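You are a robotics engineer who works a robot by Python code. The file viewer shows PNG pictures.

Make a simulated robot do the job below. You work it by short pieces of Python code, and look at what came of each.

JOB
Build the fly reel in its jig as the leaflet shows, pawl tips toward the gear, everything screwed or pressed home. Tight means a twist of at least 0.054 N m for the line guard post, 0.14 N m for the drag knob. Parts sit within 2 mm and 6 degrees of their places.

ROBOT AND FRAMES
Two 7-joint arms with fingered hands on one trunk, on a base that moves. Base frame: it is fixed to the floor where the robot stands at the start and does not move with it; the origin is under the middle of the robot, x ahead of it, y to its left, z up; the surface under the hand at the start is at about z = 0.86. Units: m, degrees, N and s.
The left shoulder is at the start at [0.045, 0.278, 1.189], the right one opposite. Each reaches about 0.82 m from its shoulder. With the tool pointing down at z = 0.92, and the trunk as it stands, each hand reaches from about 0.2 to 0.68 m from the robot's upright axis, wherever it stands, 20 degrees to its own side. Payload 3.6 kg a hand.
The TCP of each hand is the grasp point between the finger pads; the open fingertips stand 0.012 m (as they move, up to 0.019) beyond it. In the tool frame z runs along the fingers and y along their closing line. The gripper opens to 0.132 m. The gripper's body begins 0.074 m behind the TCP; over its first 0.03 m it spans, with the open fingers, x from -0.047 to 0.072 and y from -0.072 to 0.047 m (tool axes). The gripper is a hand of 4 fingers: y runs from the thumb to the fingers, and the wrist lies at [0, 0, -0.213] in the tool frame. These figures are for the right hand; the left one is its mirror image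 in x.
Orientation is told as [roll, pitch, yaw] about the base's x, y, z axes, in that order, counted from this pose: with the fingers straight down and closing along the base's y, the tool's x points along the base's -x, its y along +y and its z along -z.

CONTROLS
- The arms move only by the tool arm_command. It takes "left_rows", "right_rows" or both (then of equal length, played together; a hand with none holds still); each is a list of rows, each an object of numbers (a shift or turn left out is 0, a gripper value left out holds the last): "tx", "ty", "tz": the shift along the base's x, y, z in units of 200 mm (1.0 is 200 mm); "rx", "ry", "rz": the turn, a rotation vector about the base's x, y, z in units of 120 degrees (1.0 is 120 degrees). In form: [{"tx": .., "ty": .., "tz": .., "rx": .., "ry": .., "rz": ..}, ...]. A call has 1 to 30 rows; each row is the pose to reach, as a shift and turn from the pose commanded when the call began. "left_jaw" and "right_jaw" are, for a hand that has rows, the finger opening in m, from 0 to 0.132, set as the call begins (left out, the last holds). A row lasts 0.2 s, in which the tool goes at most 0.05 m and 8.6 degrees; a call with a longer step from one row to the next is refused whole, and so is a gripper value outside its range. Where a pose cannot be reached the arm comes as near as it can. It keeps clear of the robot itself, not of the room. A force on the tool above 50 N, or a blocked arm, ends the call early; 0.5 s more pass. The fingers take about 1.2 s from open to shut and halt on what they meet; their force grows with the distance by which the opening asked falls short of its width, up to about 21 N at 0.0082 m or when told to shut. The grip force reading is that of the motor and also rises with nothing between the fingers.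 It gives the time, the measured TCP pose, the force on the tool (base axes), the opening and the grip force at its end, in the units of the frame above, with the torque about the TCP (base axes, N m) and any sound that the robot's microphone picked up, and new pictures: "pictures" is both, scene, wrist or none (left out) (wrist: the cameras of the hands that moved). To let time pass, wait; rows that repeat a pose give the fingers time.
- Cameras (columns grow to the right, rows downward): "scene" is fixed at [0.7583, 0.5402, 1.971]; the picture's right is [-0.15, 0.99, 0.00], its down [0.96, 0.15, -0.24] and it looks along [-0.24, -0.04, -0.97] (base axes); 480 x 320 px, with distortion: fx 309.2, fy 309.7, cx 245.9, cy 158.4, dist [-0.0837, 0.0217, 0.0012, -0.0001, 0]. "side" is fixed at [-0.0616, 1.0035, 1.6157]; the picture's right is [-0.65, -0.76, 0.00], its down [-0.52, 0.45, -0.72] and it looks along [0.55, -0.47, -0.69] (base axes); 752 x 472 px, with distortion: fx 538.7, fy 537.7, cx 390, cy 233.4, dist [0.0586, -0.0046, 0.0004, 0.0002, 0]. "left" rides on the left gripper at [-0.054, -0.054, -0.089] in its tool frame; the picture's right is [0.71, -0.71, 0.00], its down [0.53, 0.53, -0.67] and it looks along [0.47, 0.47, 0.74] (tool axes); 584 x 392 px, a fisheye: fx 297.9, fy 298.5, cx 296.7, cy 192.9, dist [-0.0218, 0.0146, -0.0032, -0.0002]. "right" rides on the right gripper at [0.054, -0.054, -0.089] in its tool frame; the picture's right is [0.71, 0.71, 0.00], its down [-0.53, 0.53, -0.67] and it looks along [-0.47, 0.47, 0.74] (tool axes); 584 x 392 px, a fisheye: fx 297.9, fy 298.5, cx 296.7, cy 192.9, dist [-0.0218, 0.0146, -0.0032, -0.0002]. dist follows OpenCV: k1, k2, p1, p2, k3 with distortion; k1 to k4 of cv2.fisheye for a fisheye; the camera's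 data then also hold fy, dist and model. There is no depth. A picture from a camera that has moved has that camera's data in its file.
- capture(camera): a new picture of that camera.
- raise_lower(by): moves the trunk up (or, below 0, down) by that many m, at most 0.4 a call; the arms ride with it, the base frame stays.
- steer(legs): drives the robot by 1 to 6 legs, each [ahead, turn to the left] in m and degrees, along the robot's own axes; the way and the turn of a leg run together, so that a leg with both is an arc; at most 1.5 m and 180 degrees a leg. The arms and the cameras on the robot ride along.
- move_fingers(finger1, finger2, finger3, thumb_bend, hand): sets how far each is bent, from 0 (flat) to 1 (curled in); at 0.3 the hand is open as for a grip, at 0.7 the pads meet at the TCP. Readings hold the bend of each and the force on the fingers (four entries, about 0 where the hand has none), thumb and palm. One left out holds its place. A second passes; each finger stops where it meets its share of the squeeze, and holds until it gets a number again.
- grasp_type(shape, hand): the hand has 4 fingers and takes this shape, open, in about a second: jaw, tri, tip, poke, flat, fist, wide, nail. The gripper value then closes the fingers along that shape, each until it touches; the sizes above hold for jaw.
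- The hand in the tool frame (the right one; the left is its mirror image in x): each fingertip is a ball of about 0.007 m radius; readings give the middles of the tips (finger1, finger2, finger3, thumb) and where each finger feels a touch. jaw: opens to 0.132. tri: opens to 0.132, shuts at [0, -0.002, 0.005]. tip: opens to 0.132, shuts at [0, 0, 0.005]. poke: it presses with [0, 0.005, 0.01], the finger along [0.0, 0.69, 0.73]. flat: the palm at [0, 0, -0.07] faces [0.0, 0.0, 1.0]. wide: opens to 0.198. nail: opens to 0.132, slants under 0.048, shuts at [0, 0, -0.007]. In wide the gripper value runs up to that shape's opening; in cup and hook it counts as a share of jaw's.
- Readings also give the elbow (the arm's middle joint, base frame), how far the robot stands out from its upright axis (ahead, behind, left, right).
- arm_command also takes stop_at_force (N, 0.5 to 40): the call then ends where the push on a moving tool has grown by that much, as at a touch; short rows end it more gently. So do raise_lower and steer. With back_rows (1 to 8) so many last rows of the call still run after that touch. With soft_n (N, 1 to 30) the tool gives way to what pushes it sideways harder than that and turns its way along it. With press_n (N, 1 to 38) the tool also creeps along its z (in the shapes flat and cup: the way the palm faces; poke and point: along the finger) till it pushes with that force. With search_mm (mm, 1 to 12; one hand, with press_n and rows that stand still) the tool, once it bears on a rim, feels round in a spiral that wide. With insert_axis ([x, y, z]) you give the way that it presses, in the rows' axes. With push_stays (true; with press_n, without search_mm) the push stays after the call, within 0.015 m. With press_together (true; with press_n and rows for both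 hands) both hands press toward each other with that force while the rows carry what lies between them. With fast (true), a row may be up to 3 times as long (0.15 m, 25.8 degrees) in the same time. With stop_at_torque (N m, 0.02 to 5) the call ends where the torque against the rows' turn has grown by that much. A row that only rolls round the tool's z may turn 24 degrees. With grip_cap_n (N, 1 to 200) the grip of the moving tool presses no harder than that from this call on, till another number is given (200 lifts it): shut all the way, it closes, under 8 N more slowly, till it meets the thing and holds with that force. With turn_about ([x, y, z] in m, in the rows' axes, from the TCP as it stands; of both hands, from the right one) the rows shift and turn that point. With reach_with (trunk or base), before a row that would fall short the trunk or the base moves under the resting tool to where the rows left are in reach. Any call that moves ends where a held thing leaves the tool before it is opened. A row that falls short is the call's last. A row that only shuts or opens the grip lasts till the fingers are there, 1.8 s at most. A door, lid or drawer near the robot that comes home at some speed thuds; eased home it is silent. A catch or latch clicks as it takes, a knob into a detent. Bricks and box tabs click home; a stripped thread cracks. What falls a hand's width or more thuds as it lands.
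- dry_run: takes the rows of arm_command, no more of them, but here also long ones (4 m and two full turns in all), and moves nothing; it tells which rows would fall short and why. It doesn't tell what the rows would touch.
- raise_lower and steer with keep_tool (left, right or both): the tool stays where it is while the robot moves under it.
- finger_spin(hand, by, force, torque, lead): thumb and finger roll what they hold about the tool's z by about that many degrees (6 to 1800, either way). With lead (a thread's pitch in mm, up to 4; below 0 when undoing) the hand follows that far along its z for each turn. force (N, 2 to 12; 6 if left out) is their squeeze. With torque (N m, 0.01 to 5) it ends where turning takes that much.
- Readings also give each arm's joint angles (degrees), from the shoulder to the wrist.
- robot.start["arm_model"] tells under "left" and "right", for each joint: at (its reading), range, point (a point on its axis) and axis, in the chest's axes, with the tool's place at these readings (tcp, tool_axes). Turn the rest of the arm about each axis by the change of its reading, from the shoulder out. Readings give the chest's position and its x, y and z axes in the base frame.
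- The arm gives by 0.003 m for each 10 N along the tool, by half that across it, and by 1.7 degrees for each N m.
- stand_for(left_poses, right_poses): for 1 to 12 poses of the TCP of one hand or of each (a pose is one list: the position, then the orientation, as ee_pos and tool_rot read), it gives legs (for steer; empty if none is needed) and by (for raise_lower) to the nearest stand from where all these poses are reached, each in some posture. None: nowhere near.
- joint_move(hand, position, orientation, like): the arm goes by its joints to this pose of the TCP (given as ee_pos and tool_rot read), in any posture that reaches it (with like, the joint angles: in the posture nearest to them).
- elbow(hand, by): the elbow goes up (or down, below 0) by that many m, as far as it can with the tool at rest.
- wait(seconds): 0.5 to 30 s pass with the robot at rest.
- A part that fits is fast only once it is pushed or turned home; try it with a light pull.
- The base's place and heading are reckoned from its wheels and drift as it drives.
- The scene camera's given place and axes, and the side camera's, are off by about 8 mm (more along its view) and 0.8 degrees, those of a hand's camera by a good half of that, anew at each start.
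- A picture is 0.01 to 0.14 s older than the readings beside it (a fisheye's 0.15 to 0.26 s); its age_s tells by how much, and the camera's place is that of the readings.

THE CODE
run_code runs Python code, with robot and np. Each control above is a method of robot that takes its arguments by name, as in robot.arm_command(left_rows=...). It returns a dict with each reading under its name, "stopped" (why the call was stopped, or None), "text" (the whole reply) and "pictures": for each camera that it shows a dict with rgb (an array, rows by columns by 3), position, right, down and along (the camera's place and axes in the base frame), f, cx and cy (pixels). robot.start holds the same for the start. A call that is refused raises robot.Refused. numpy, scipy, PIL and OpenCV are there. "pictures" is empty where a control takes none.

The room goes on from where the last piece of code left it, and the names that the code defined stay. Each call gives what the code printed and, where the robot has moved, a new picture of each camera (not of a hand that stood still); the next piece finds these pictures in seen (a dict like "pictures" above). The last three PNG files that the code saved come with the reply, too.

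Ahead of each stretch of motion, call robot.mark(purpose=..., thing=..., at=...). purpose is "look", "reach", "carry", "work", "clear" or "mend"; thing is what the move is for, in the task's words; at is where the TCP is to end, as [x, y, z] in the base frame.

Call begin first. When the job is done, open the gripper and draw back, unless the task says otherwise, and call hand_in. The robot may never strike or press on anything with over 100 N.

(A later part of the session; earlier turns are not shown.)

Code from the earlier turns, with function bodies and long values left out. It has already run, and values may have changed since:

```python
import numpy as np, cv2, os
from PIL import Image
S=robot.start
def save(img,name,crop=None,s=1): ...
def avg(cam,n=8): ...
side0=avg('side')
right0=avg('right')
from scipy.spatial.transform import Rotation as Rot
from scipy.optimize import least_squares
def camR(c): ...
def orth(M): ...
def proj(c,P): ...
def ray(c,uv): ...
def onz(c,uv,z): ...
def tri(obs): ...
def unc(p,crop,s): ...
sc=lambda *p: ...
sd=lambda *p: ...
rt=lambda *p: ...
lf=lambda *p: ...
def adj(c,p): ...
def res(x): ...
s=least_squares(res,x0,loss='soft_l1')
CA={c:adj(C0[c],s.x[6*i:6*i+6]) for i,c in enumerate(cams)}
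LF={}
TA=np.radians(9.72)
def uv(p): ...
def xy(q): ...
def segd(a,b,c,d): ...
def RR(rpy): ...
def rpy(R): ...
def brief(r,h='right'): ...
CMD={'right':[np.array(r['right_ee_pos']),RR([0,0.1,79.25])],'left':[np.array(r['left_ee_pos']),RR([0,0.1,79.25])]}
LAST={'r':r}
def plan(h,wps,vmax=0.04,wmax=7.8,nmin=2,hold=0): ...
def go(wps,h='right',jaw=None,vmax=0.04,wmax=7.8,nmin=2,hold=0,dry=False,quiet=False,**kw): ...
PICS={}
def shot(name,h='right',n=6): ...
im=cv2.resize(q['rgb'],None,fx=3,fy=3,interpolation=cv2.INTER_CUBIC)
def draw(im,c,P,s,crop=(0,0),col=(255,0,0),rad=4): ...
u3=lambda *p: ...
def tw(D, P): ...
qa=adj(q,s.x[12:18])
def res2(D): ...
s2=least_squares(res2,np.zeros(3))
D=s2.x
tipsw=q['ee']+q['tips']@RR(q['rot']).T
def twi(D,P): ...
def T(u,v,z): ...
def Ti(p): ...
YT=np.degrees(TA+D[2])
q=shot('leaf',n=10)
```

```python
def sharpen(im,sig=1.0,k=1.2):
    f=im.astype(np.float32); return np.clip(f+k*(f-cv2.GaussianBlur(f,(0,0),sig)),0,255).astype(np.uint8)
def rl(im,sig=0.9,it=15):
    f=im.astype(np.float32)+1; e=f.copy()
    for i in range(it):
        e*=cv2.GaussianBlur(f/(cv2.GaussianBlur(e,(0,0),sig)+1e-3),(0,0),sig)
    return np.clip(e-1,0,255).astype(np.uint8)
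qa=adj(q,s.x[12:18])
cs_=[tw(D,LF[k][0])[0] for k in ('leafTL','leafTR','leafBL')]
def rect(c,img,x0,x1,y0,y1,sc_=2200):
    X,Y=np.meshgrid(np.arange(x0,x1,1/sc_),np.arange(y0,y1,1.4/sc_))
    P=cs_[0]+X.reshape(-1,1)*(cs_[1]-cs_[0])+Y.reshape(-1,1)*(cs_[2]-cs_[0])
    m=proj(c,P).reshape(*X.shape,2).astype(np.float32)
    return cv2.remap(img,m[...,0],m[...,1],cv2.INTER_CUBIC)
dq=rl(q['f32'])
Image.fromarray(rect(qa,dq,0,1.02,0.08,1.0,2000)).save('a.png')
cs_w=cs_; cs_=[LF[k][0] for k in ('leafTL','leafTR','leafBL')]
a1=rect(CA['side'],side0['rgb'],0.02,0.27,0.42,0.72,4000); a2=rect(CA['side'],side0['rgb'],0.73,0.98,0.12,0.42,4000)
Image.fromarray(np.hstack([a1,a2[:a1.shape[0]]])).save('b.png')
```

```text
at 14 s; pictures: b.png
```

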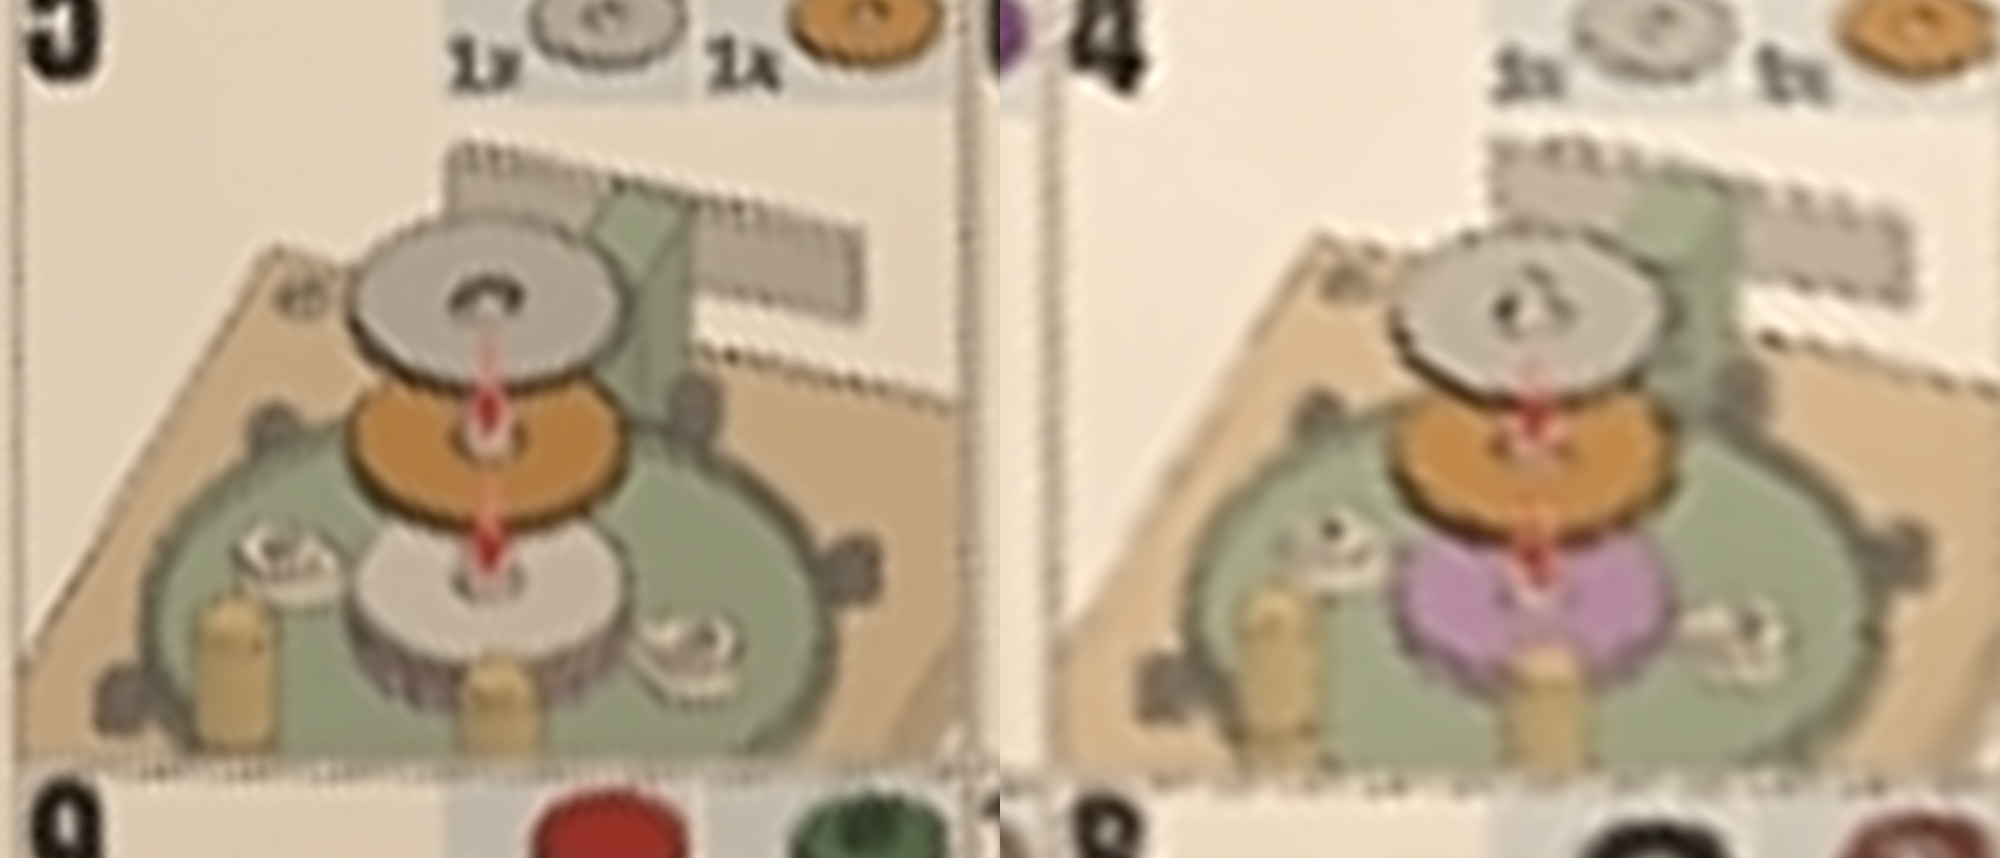

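View /workdir/runs/start0/a.png

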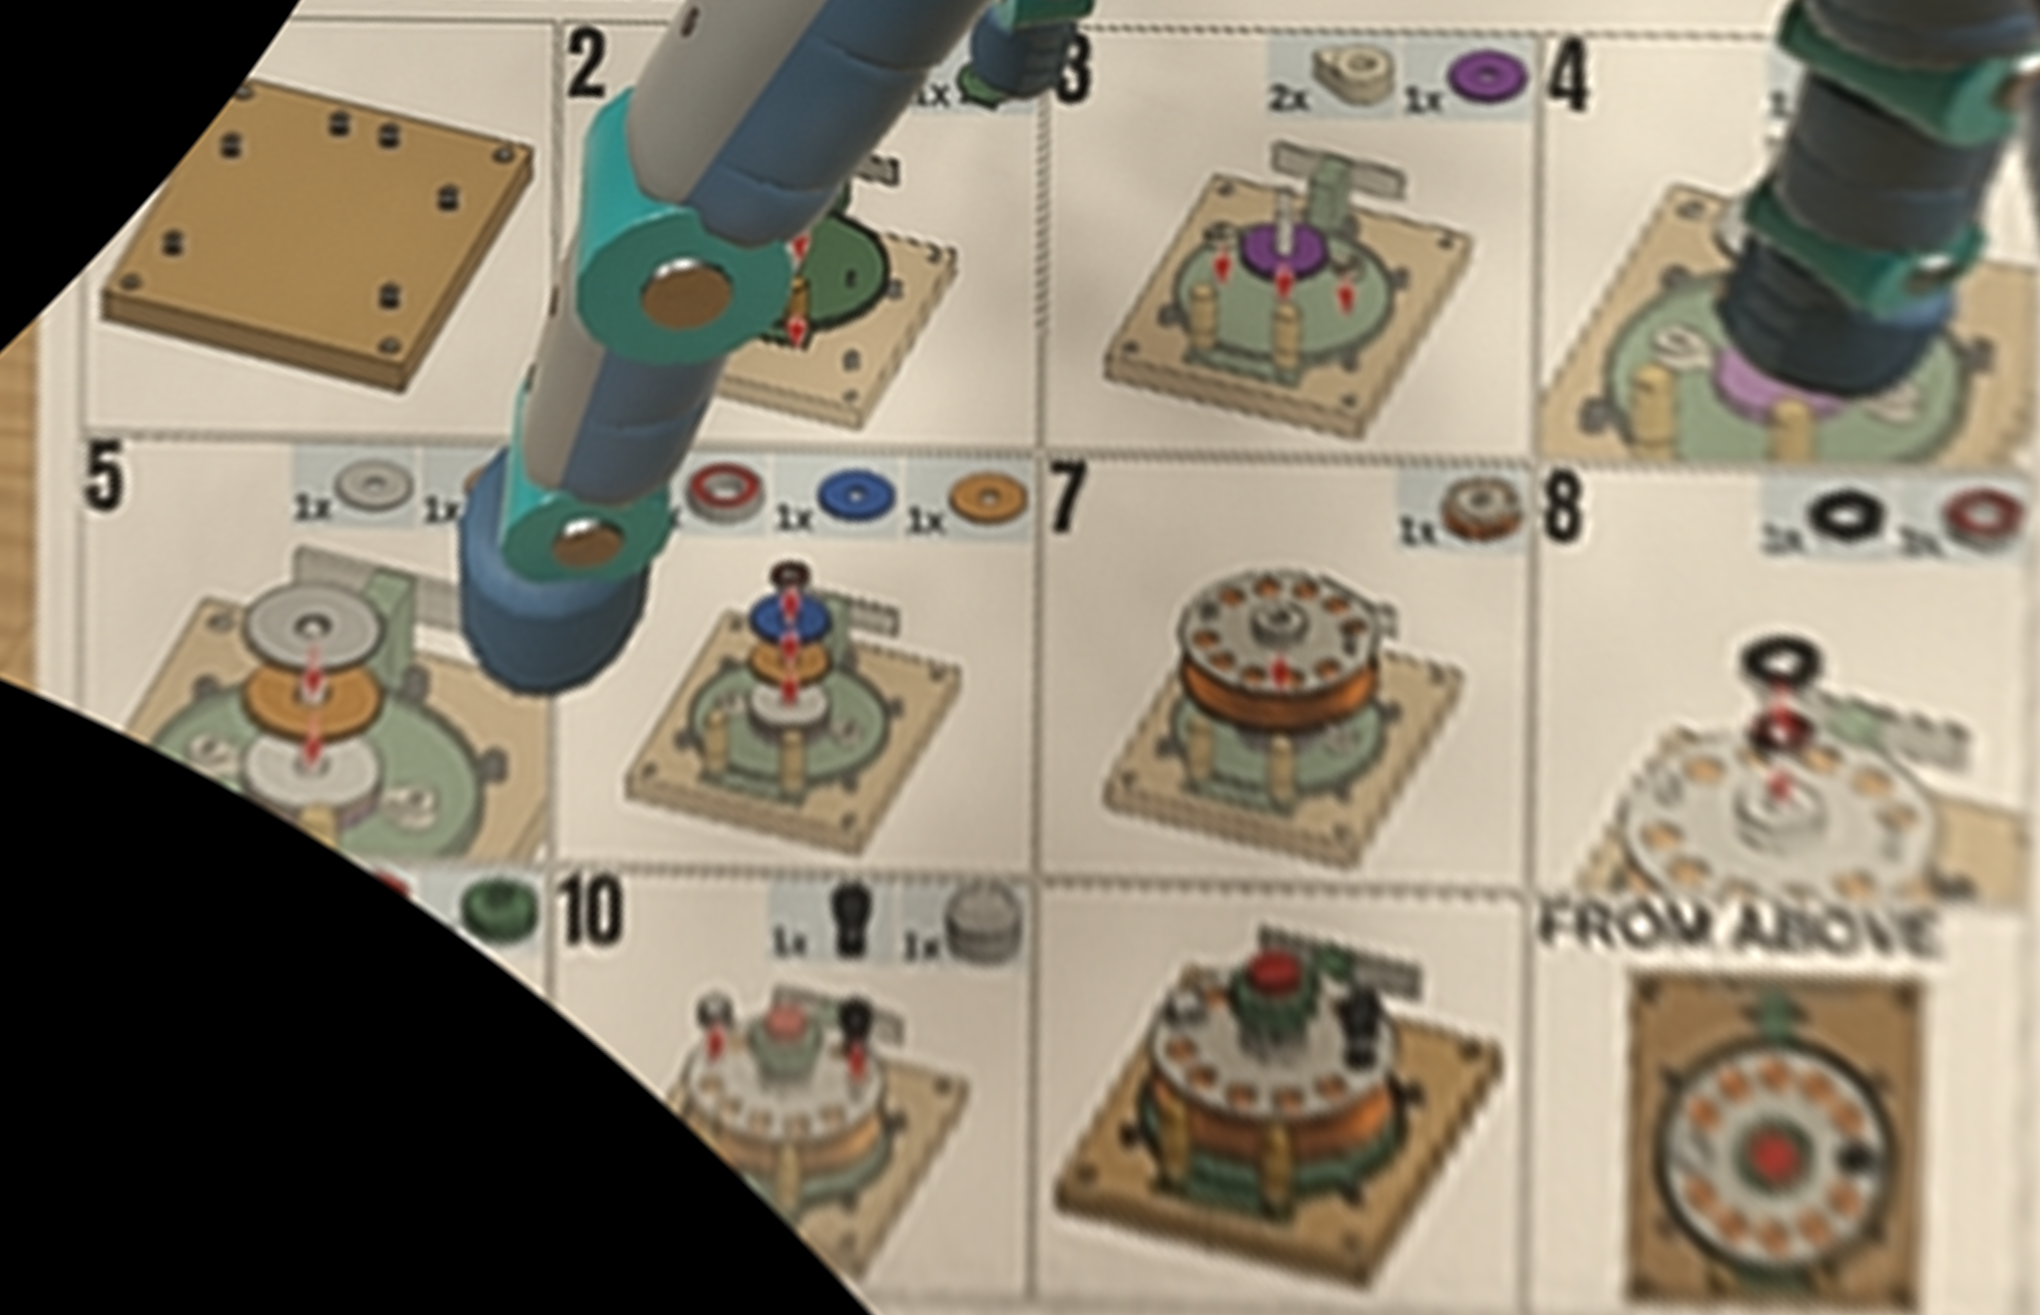

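```python
robot.mark(purpose='reach',thing='reel frame',at=T(0.4723,0.9422,0.90).tolist())
W=[(T(0.20,0.933,1.165),-66),(T(0.29,0.936,1.185),-73),(T(0.42,0.94,1.15),-84),(T(0.4723,0.9422,0.985),-107+YT)]
rows,_,_=plan('right',W); p0=CMD['right'][0]
for x in rows: print(Ti(p0+0.2*np.array([x['tx'],x['ty'],x['tz']])),end='; ')
d=go(W,dry=True)
if 'every row is in reach' in d['text']:
    r=go(W); q=shot('frame1'); save(rl(q['f32']),'a.png',None,3)
```

```text
[0.1776 0.931  1.1353]; [0.2015 0.9331 1.1658]; [0.2387 0.9346 1.1786]; [0.2778 0.9356 1.1846]; [0.3172 0.9368 1.1832]; [0.356  0.938  1.1761]; [0.3937 0.9391 1.1644]; [0.4267 0.9403 1.1434]; [0.4476 0.9411 1.1101]; [0.4609 0.9417 1.0729]; [0.4689 0.942  1.0342]; [0.472  0.9422 1.0008]; [0.4723 0.9422 0.985 ]; 13 every row is in reach
right fingertips at the last pose, as now bent (base frame): [[0.721, 0.984, 0.981], [0.788, 0.908, 0.981], [0.712, 0.841, 0.982], [0.643, 0.917, 0.981]]
17.4 | None | [0.7165, 0.9133, 0.9853] | [-0.1, -0.1, -93.3] | [0.6, -0.6, -0.7] | [-0.02, 0.0, 0.0] | 0.1315 | 0.0
   meas-cmd mm [ 0.8 -0.5  0.3] elbow [0.7073, 0.6364, 1.2945] q [61.2, 72.2, -76.2, 75.2, 93.9, -70.9, 97.6]
    ["right joints allow a turn about the tool's z of: [70.0, -270.0]"]
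at 17 s; pictures: scene, right, side, a.png
```

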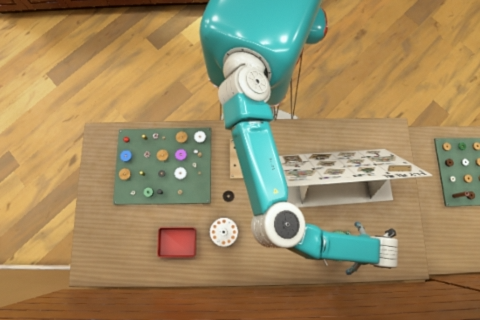

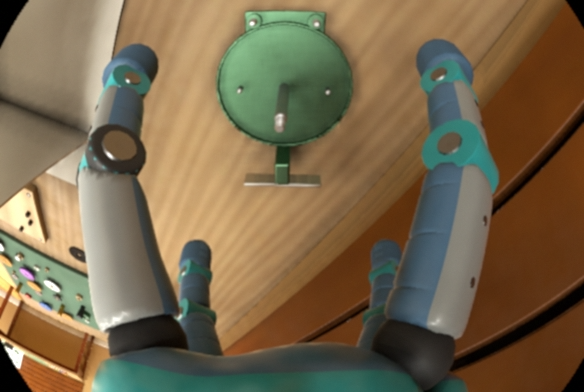

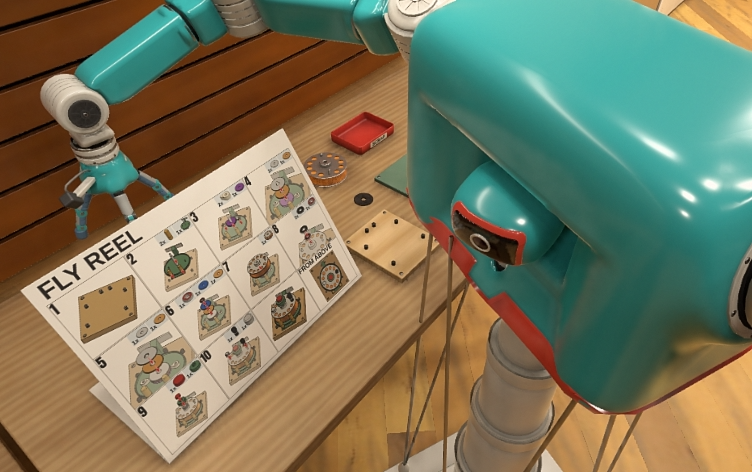

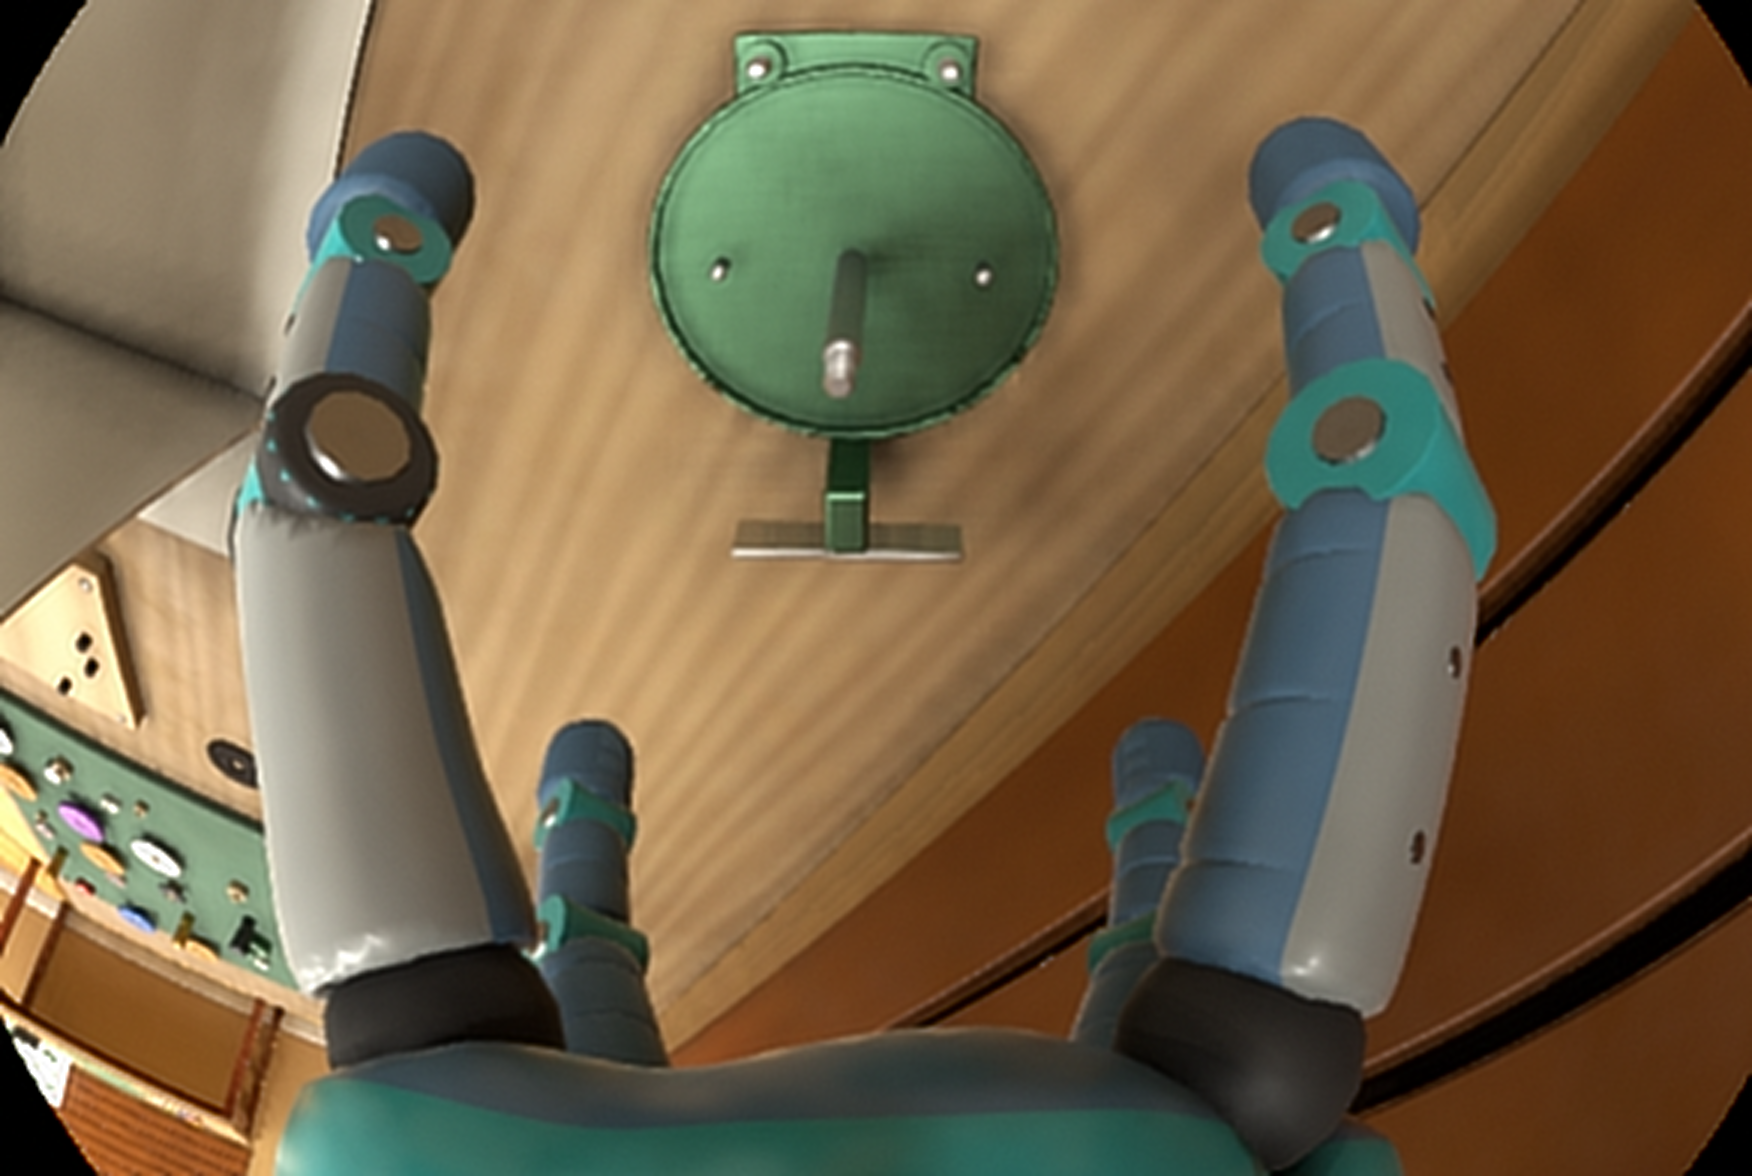

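```python
def grid(img,crop,s,step=10,name=None):
    a=cv2.resize(img[crop[1]:crop[3],crop[0]:crop[2]],None,fx=s,fy=s,interpolation=cv2.INTER_CUBIC).copy()
    for x in range(-(-crop[0]//step)*step,crop[2],step):
        X=int((x-crop[0]+0.5)*s); cv2.line(a,(X,0),(X,8),(255,255,0),1); cv2.putText(a,str(x),(X-12,20),0,0.4,(255,255,0),1)
    for y in range(-(-crop[1]//step)*step,crop[3],step):
        Y=int((y-crop[1]+0.5)*s); cv2.line(a,(0,Y),(8,Y),(255,255,0),1); cv2.putText(a,str(y),(10,Y+4),0,0.4,(255,255,0),1)
    if name: Image.fromarray(a).save(name)
    return a
from scipy.ndimage import map_coordinates
def samp(f,pts):
    return np.stack([map_coordinates(f[...,k],[pts[...,1],pts[...,0]],order=1,mode='nearest') for k in range(3)],-1)
def edge_along(f,p,n,half=4,wt=None):
    t=np.arange(-half,half+1e-6,0.125); v=samp(f,p[None]+t[:,None]*n[None])
    g=(v[8:]-v[:-8]); m=np.linalg.norm(g,axis=1) if wt is None else g@wt
    tt=t[4:-4]; i=np.argmax(m); w=np.clip(m-0.7*m[i],0,None)*(abs(tt-tt[i])<1.5)
    return p+n*(w@tt)/(w.sum()+1e-9),m[i]
def tipfit(c,c0,r0,a0,span=80):
    f=c['f32']; pts=[]
    for a in np.radians(np.arange(a0-span,a0+span+1,8)):
        n=np.array([np.cos(a),np.sin(a)]); pts.append(edge_along(f,np.array(c0)+r0*n,n,4)[0])
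    pts=np.array(pts); v=ray(c,pts)
    o=least_squares(lambda x:(np.arccos(np.clip(v@ray(c,x[:2])[0],-1,1))-x[2])*298,[c0[0],c0[1],r0/298],loss='soft_l1',f_scale=0.3)
    return o.x,pts,np.abs(o.fun).mean()
init=[((438,61),21,-90-5),((386,254),14.5,-90),((195,254),14.5,-90),((136,64),21,-90+15)]
ims=[]
for nm in ['drv','frame1']:
    c=PICS[nm]; TP=[]
    for c0,r0,a0 in init:
        x,pts,e=tipfit(c,c0,r0,a0); TP.append(x); print(nm,x[:2],x[2]*298,e)
        if nm=='frame1':
            cr=(c0[0]-35,c0[1]-30,c0[0]+35,c0[1]+40); a=grid(c['rgb'],cr,6)
            for p in list(pts)+[x[:2]]:
                X=(p-cr[:2]+0.5)*6-0.5; cv2.circle(a,(int(X[0]),int(X[1])),2,(255,0,0),-1)
            ims.append(a)
Image.fromarray(np.hstack(ims)).save('a.png')
for nm in PICS:
    c=PICS[nm]; Rt=RR(c['rot']); print(nm,Rt.T@(c['position']-c['ee']),c['cmd'][1].T@(c['position']-c['cmd'][0]), (c['cmd'][1].T@camR(c)).T.ravel())
grid(rl(q['f32']),(205,0,365,195),7,name='b.png');
```

```text
drv [439.7394  62.8245] 24.05135690633235 0.08500264452125583
drv [385.7041 254.5158] 15.412336903710235 0.14957621824278297
drv [196.3427 254.6006] 14.731510190979868 0.12705291247260414
drv [134.8078  66.9741] 22.65446224142212 0.12185021847795972
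frame1 [439.5568  62.538 ] 23.850142897780145 0.11676814318509621
frame1 [385.619  255.2175] 16.375909168975873 0.3638659362632936
frame1 [196.2646 254.272 ] 15.039872285310445 0.15814254917493914
frame1 [134.8138  66.9453] 22.810098149924034 0.20797602681756666
drv [ 0.0533 -0.0533 -0.0879] [ 0.0534 -0.0533 -0.0891] [ 0.7059  0.7082 -0.001  -0.5271  0.5245 -0.6686 -0.4731  0.4725  0.7436]
leaf [ 0.0533 -0.0534 -0.0891] [ 0.0529 -0.0533 -0.0903] [ 0.705   0.7092 -0.0008 -0.5291  0.525  -0.6667 -0.4724  0.4704  0.7454]
frame1 [ 0.0522 -0.0532 -0.0883] [ 0.0517 -0.0524 -0.0886] [ 0.708   0.7062  0.0024 -0.524   0.5277 -0.6684 -0.4733  0.472   0.7437]
at 17 s; pictures: a.png, b.png
```

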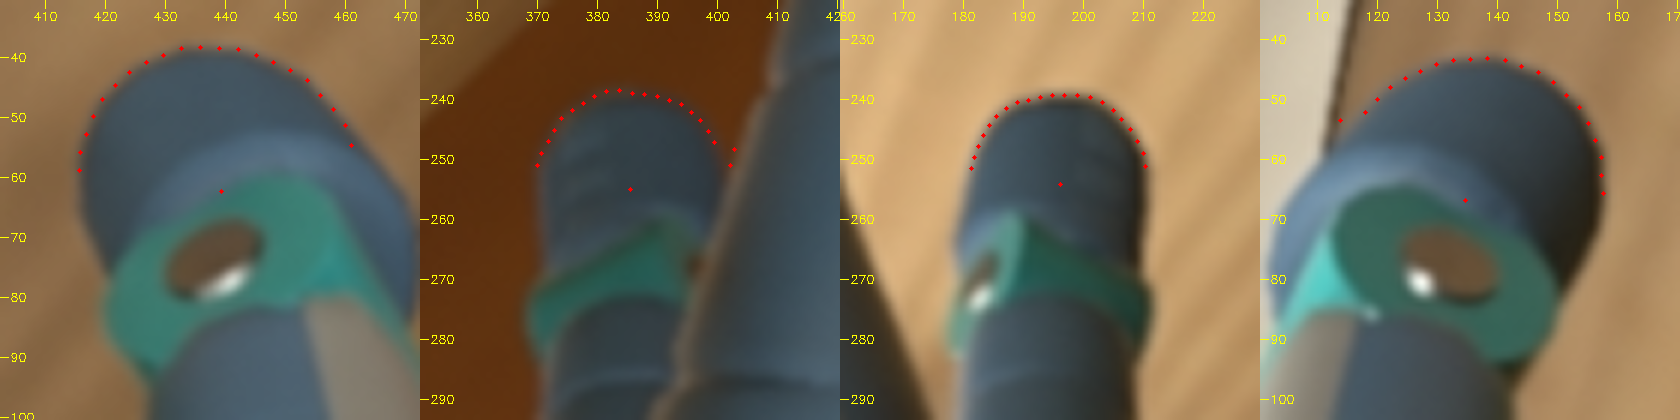

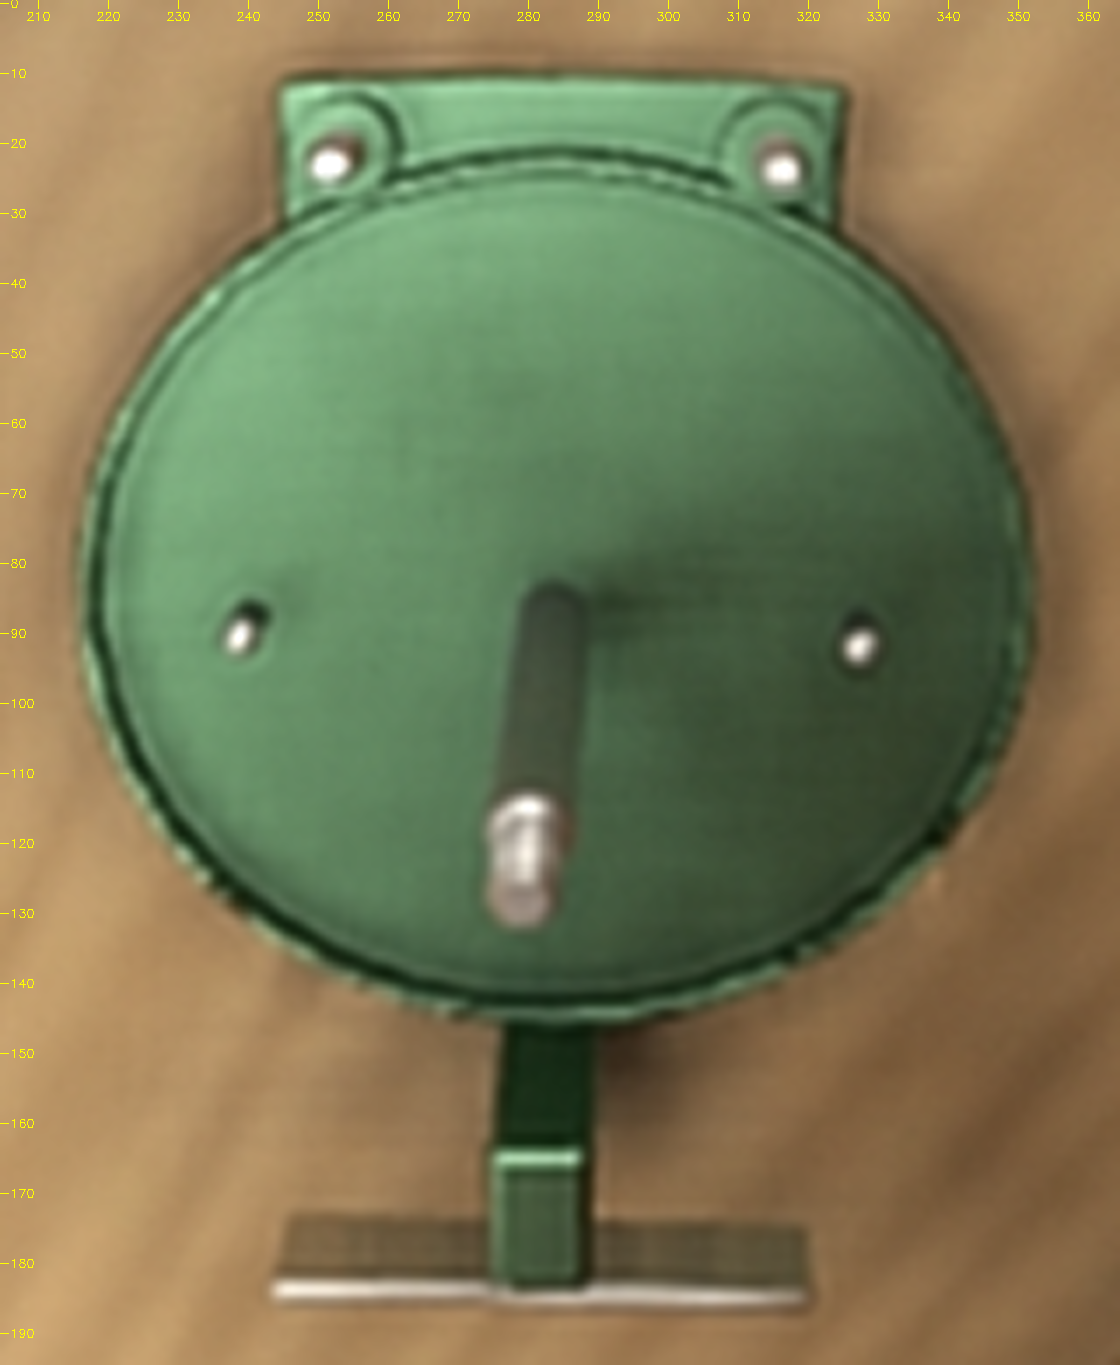

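```python
XN_p=np.array([0.0530,-0.0535,-0.0885]); XN_R=orth(np.array([[0.7071,0.7071,0],[-0.5258,0.5258,-0.6686],[-0.4728,0.4728,0.7436]]).T)
K=dict((k,right0[k]) for k in ('f','fy','cx','cy','dist','model'))
def camat(p,R,X):
    Rc=R@XN_R@Rot.from_rotvec(X[3:6]).as_matrix(); c=dict(K); c['position']=p+R@(XN_p+XN_R@X[:3]); c['right'],c['down'],c['along']=Rc.T; return c
tips_px=np.array([[439.65,62.7],[385.7,254.5],[196.3,254.5],[134.8,66.96]])
tips_t=(np.array(S['right_fingertips']))
def tipmodel(dr,dz): 
    t=np.array([[1,0,0],[0,1,0],[-1,0,0],[0,-1,0]])*(0.0723+dr); t[:,2]=0.005+dz; return t
def res3(x):
    c=camat(np.zeros(3),np.eye(3),x)
    return np.r_[((proj(c,tipmodel(x[6],x[7]))-tips_px)/0.5).ravel(),x[:3]/0.003,x[3:6]/0.005,x[6]/0.0007,(x[7]+0.001)/0.001]
o=least_squares(res3,np.zeros(8)); print(o.x,o.fun); X=o.x[:6].copy()
ct=camat(np.zeros(3),np.eye(3),X); print('TCP px',proj(ct,[[0,0,0],[0,0,0.005],[0,0,0.012]]))
def toolpose(c):
    Rc=orth(camR(c))@XN_R.T; pc=c['position']-Rc@XN_p
    Re=RR(c['rot']); R=orth(Rc+Re+0.5*c['cmd'][1]); p=(pc+c['ee']+0.5*c['cmd'][0])/2.5
    return p,R
def cam(c):
    if isinstance(c,str): c=PICS[c]
    p,R=c.get('pose') or toolpose(c); d=camat(p,R,X); d['f32']=c['f32']; d['rgb']=c['rgb']; return d
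c=cam('frame1')
for z in (0.862,0.866):
    ce=onz(c,(283.6,86.5),z); print(z,'spindle base',ce,'pins',onz(c,(240,87.5),z),onz(c,(327.7,89),z),'studs',onz(c,(253,21.5),z+.002),onz(c,(316,22),z+.002),'rim',onz(c,(215.5,84),z),onz(c,(353,86),z))
for px in [(280,118),(278.8,128.3)]:
    v=ray(c,px)[0]; t=((ce-c['position'])[:2]@v[:2])/(v[:2]@v[:2]); print(c['position']+t*v)
print(onz(c,(244,184),0.897),onz(c,(319.5,185),0.897))
```

```text
[ 0.0041 -0.001   0.001  -0.0012 -0.0013  0.0037  0.0001 -0.0012] [ 0.0698  0.0302  0.1293 -0.0706 -0.6296  0.0503  0.3691  0.0363  1.3581 -0.3329  0.3199 -0.2332 -0.2545  0.7332  0.1105 -0.1535]
TCP px [[287.4408 186.9503]
 [287.7168 178.7467]
 [288.0819 168.1218]]
0.862 spindle base [0.7167 0.9032 0.862 ] pins [0.6919 0.8816 0.862 ] [0.7427 0.9237 0.862 ] studs [0.6681 0.9285 0.864 ] [0.7007 0.9558 0.864 ] rim [0.6751 0.8722 0.862 ] [0.7548 0.9388 0.862 ]
0.866 spindle base [0.7158 0.9045 0.866 ] pins [0.6914 0.8833 0.866 ] [0.7413 0.9246 0.866 ] studs [0.6681 0.9293 0.868 ] [0.7001 0.9561 0.868 ] rim [0.675  0.8741 0.866 ] [0.7532 0.9394 0.866 ]
[0.7157 0.9044 0.9167]
[0.7156 0.9044 0.929 ]
[0.7366 0.8333 0.897 ] [0.7815 0.8713 0.897 ]
at 17 s; pictures: none, as the robot has not moved
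```

```python
robot.mark(purpose='reach',thing='reel frame',at=[0.716,0.904,0.910])
r=go([([0.716,0.9045,0.955],-95.1),([0.716,0.9045,0.910],-95.1)],jaw=0.036,vmax=0.02)
q=shot('frame2'); grid(rl(q['f32']),(150,0,430,290),4,name='a.png'); print(q['tips'])
```

```text
19.1 | None | [0.7159, 0.9035, 0.9115] | [-0.1, -0.2, -95.0] | [-0.4, 0.2, -0.1] | [0.03, 0.02, 0.03] | 0.0421 | 0.0
   meas-cmd mm [-0.1 -1.   1.5] elbow [0.6987, 0.6449, 1.2571] q [54.4, 66.9, -76.9, 70.1, 91.2, -63.6, 97.9]
    ["right joints allow a turn about the tool's z of: [70.0, -270.0]"]
[[ 0.026   0.0005  0.0048]
 [-0.0001  0.0258  0.0045]
 [-0.0264 -0.0005  0.0059]
 [ 0.0001 -0.0289  0.0046]]
at 19 s; pictures: scene, right, side, a.png
```

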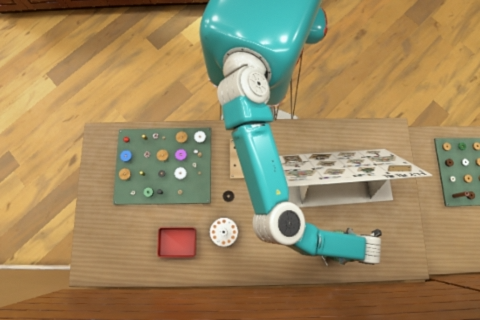

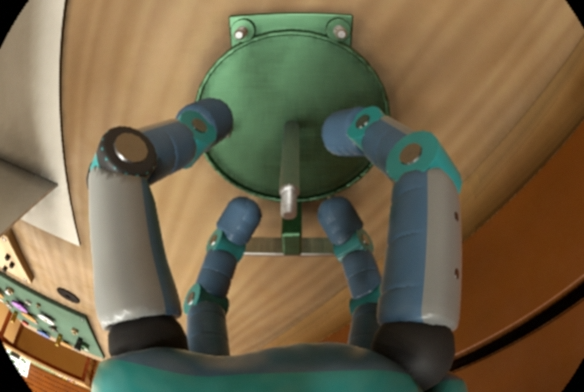

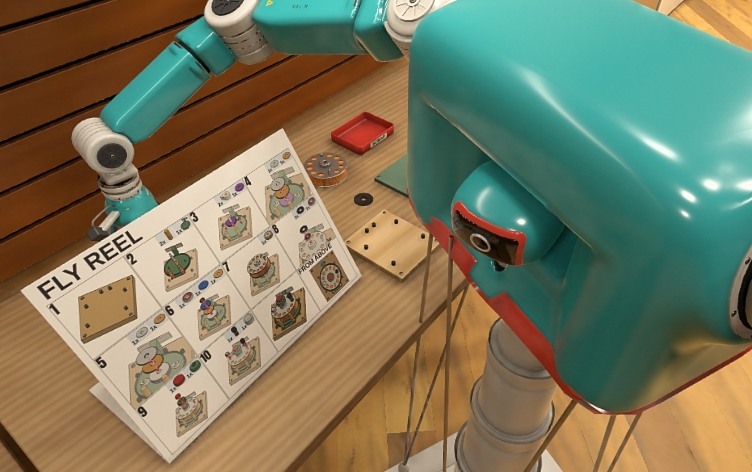

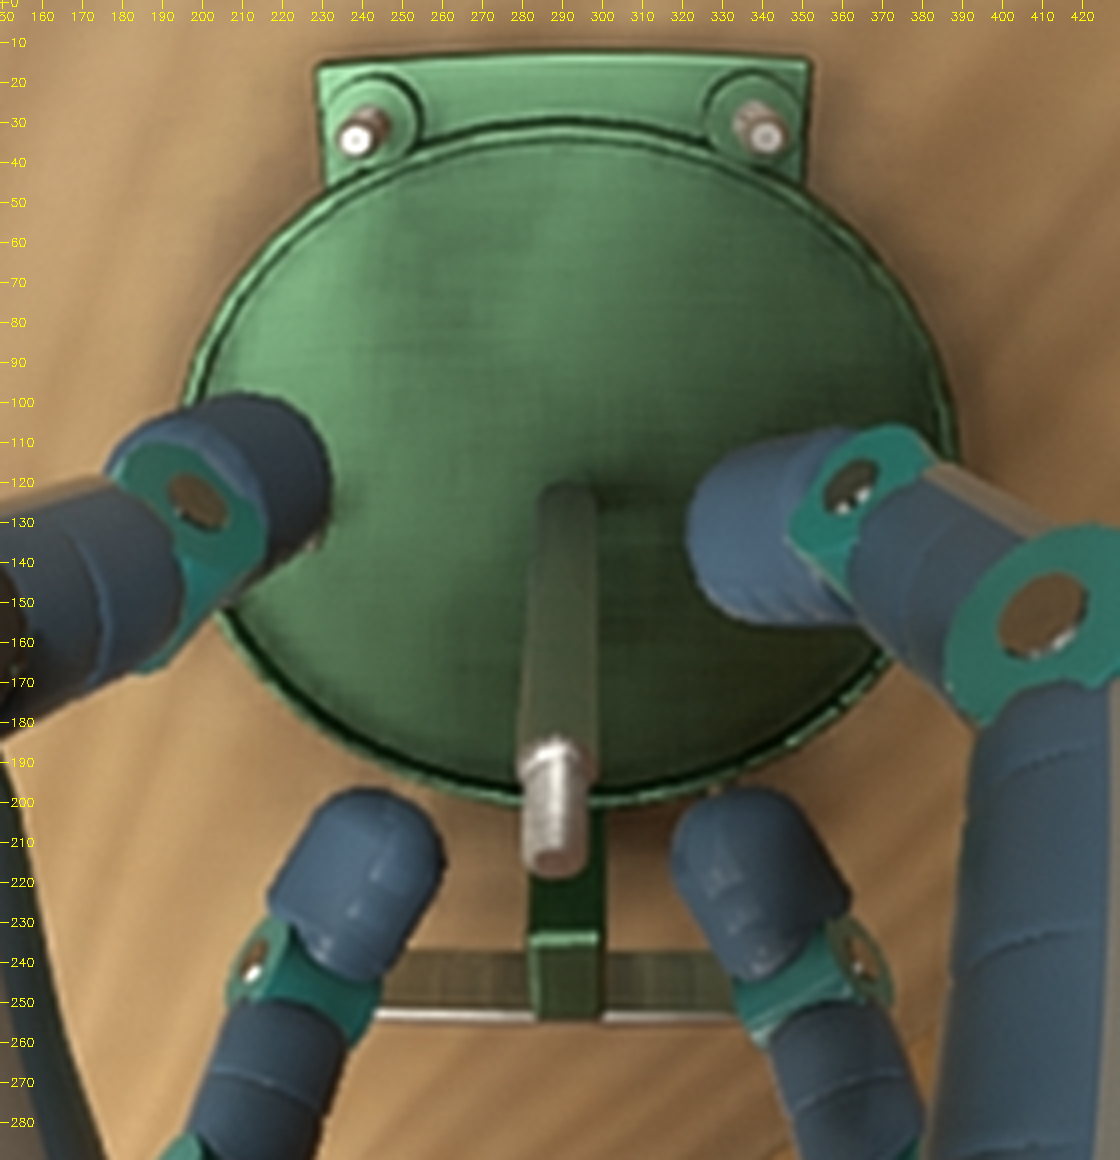

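```python
r=robot.capture(camera='right'); print(r['text'][:900])
q=shot('frame2'); 
c1,c2=cam('frame1'),cam('frame2')
for nm,a,b in [('studL top',(251.7,23.0),(238.5,34.3)),('studR top',(316.2,23.8),(340.9,33.6)),('bossL',(253.8,20.5),(242.3,30.0)),('lugL',(244.5,10.8),(228.5,14.8)),('lugR',(325.7,12),(352.3,13.8)),('top',(278.8,128.3),(287.5,213.3)),('shoulder',(280,118),(289,191)),('base',(283.6,86.5),(291.3,125.5)),('stemedge',(281.5,165),(290.5,234))]:
    print(nm,tri([(c1,np.array(a)),(c2,np.array(b))]))
print(toolpose(q)[0])
grid(rl(q['f32']),(150,0,430,290),3,name='a.png');
```

```text
taken
studL top (array([0.6676, 0.9287, 0.8707]), [array([-0.4, -0.6]), array([0.6, 0.9])])
studR top (array([0.7004, 0.956 , 0.8716]), [array([ 0.3, -0.6]), array([-0.5,  0.9])])
bossL (array([0.6676, 0.9297, 0.8647]), [array([-0.3, -0.5]), array([0.5, 0.8])])
lugL (array([0.6581, 0.9311, 0.8625]), [array([-0.1, -0.8]), array([0.2, 1.2])])
lugR (array([0.701 , 0.966 , 0.8581]), [array([ 0.1, -0.9]), array([-0.1,  1.4])])
top (array([0.7177, 0.9014, 0.9226]), [array([ 0.1, -0. ]), array([-0.1,  0. ])])
shoulder (array([0.7174, 0.9022, 0.9113]), [array([ 0.2, -0. ]), array([-0.3,  0. ])])
base (array([0.7173, 0.9025, 0.8595]), [array([ 0.1, -0. ]), array([-0.1,  0. ])])
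stemedge (array([0.7503, 0.8622, 0.8897]), [array([-0.2,  0. ]), array([ 0.2, -0. ])])
[0.7157 0.9035 0.9113]
at 19 s; pictures: a.png
```

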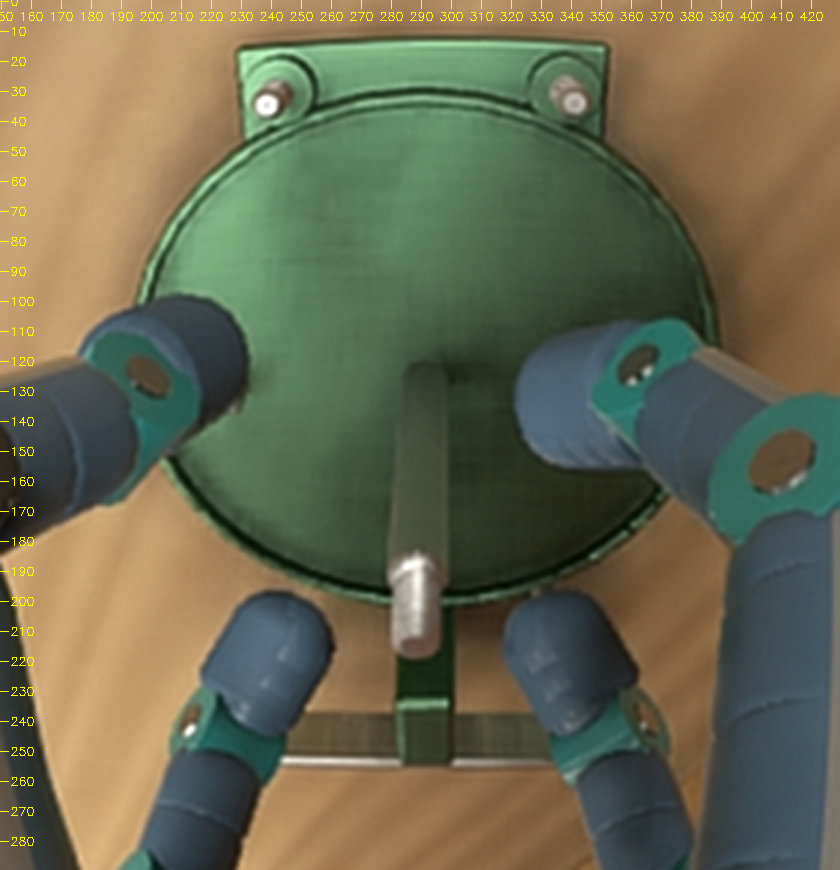

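```python
r=robot.wait(seconds=0.5); LAST['r']=r; brief(r); print(r['right_fingertips'])
q=shot('frame2b'); print(q['age_s'],q['position'],PICS['frame2']['position'])
d=np.abs(q['f32']-PICS['frame2']['f32']).mean(2)
a=grid(rl(q['f32']),(150,0,430,290),3); b=grid(np.repeat(np.clip(d*8,0,255).astype(np.uint8)[...,None],3,2),(150,0,430,290),3)
Image.fromarray(np.hstack([a,b])).save('a.png')
```

```text
19.6 | None | [0.7157, 0.9036, 0.9117] | [-0.1, -0.1, -94.9] | [0.4, -0.3, 0.3] | [0.03, 0.01, -0.01] | 0.0348 | 0.0
[[0.02, -0.0006, 0.0035], [0.0002, 0.0197, 0.0041], [-0.02, 0.0005, 0.0035], [0.0, -0.0264, 0.0042]]
0.209 [0.667  0.961  1.0004] [0.6671 0.9609 1.0002]
at 20 s; pictures: scene, right, side, a.png
```

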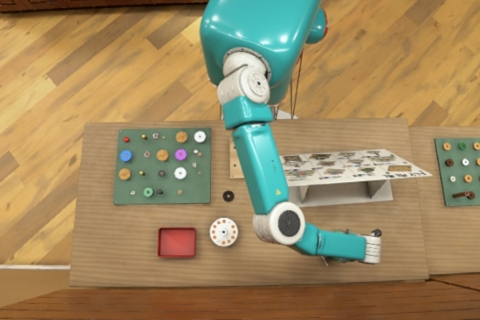

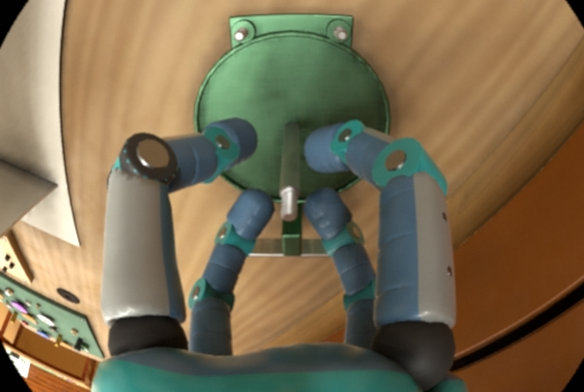

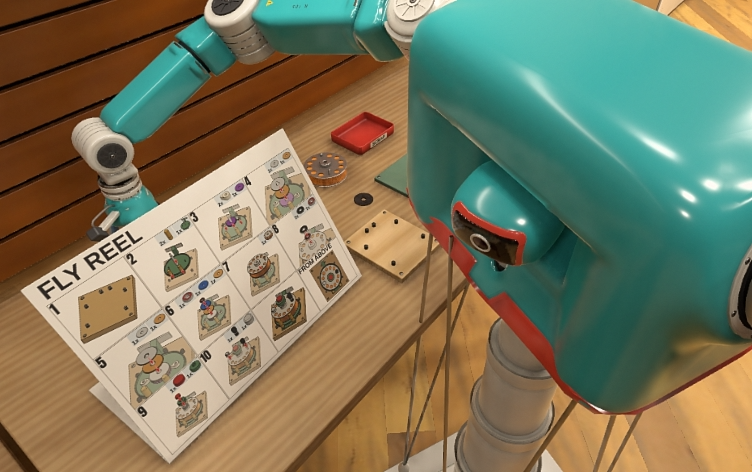

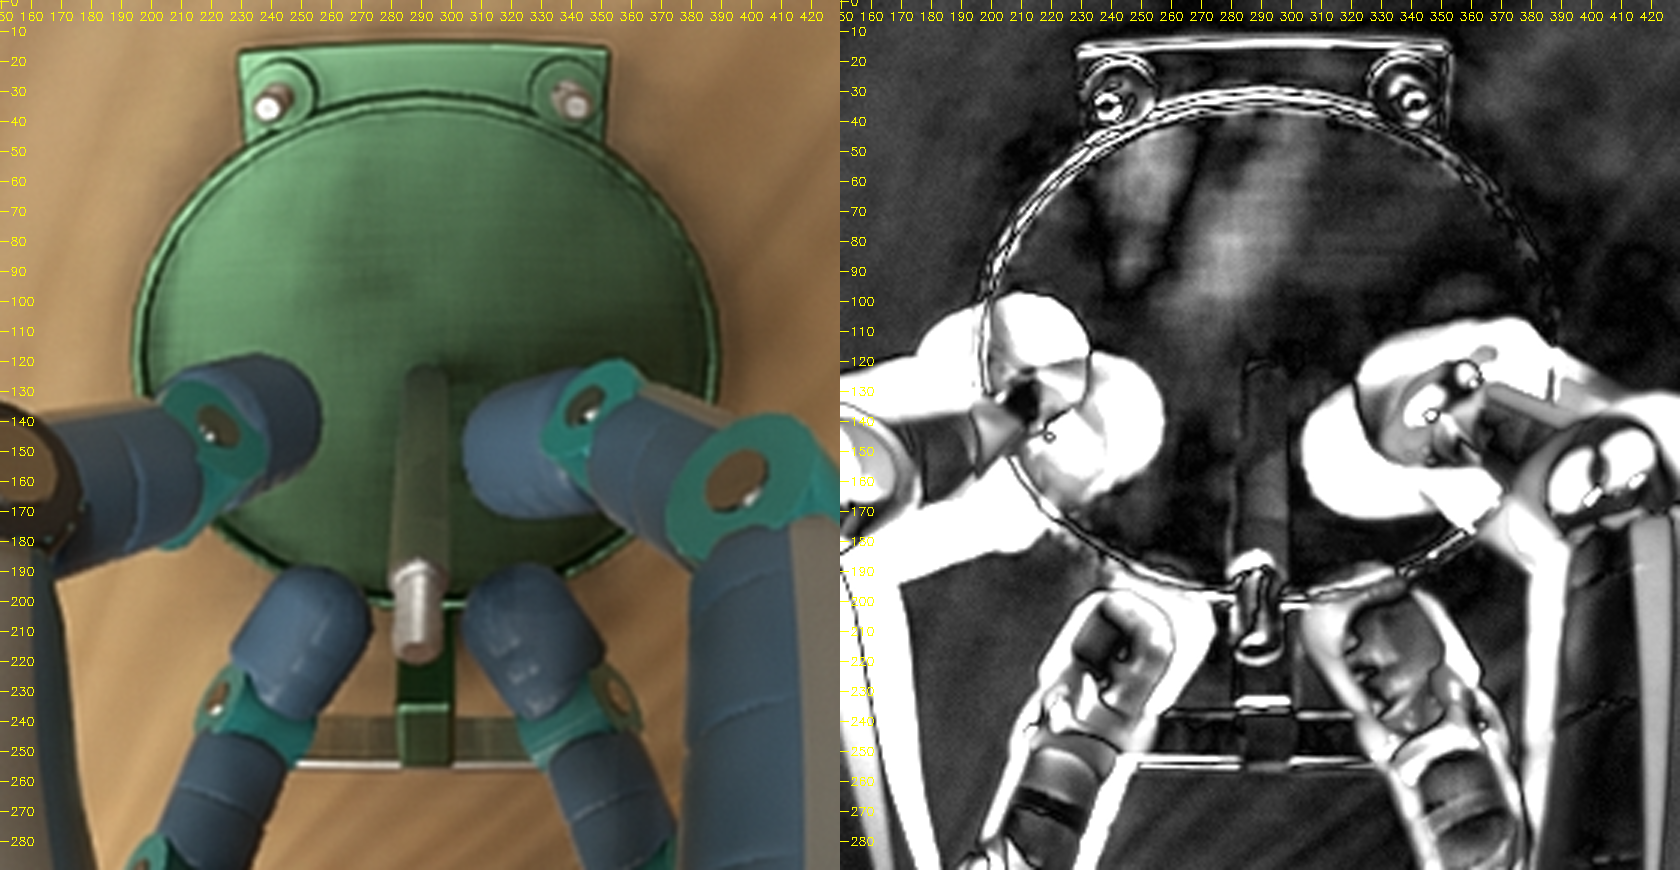

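```python
def cp(h='right'): return CMD[h][0].copy()
def cy(h='right'): return CMD[h+'yaw']
def rel(d,h='right',dyaw=0,**kw): return go([(cp(h)+np.array(d,float),cy(h)+dyaw)],h=h,**kw)
def fing(r,h='right'):
    print('   tips',np.round(np.array(r[h+'_fingertips'])*1000,1).tolist(),'F',r[h+'_finger forces'],'bend',r[h+'_bend'])
r=rel([0.001,-0.0004,-0.003],jaw=0.0,hold=5); fing(r)
q=shot('frame3'); grid(rl(q['f32']),(150,0,430,290),4,name='a.png');
```

```text
21.3 | None | [0.7169, 0.9017, 0.9078] | [-0.1, -0.2, -94.9] | [0.2, 0.0, -0.1] | [0.04, 0.01, 0.0] | 0.0049 | 14.8
   meas-cmd mm [-0.1 -2.4  0.8] elbow [0.7001, 0.64, 1.25] q [54.0, 66.8, -76.9, 69.9, 91.1, -63.3, 97.6]
    ["right joints allow a turn about the tool's z of: [70.0, -270.0]"]
   tips [[8.4, 0.1, 4.7], [0.6, 7.0, 4.7], [-6.9, -0.1, 5.5], [0.2, -9.1, 5.1]] F [13.7, 13.5, 12.9, 0.0, 13.0, 0.0] bend [0.69, 0.7, 0.7, 0.68]
at 21 s; pictures: scene, right, side, a.png
```

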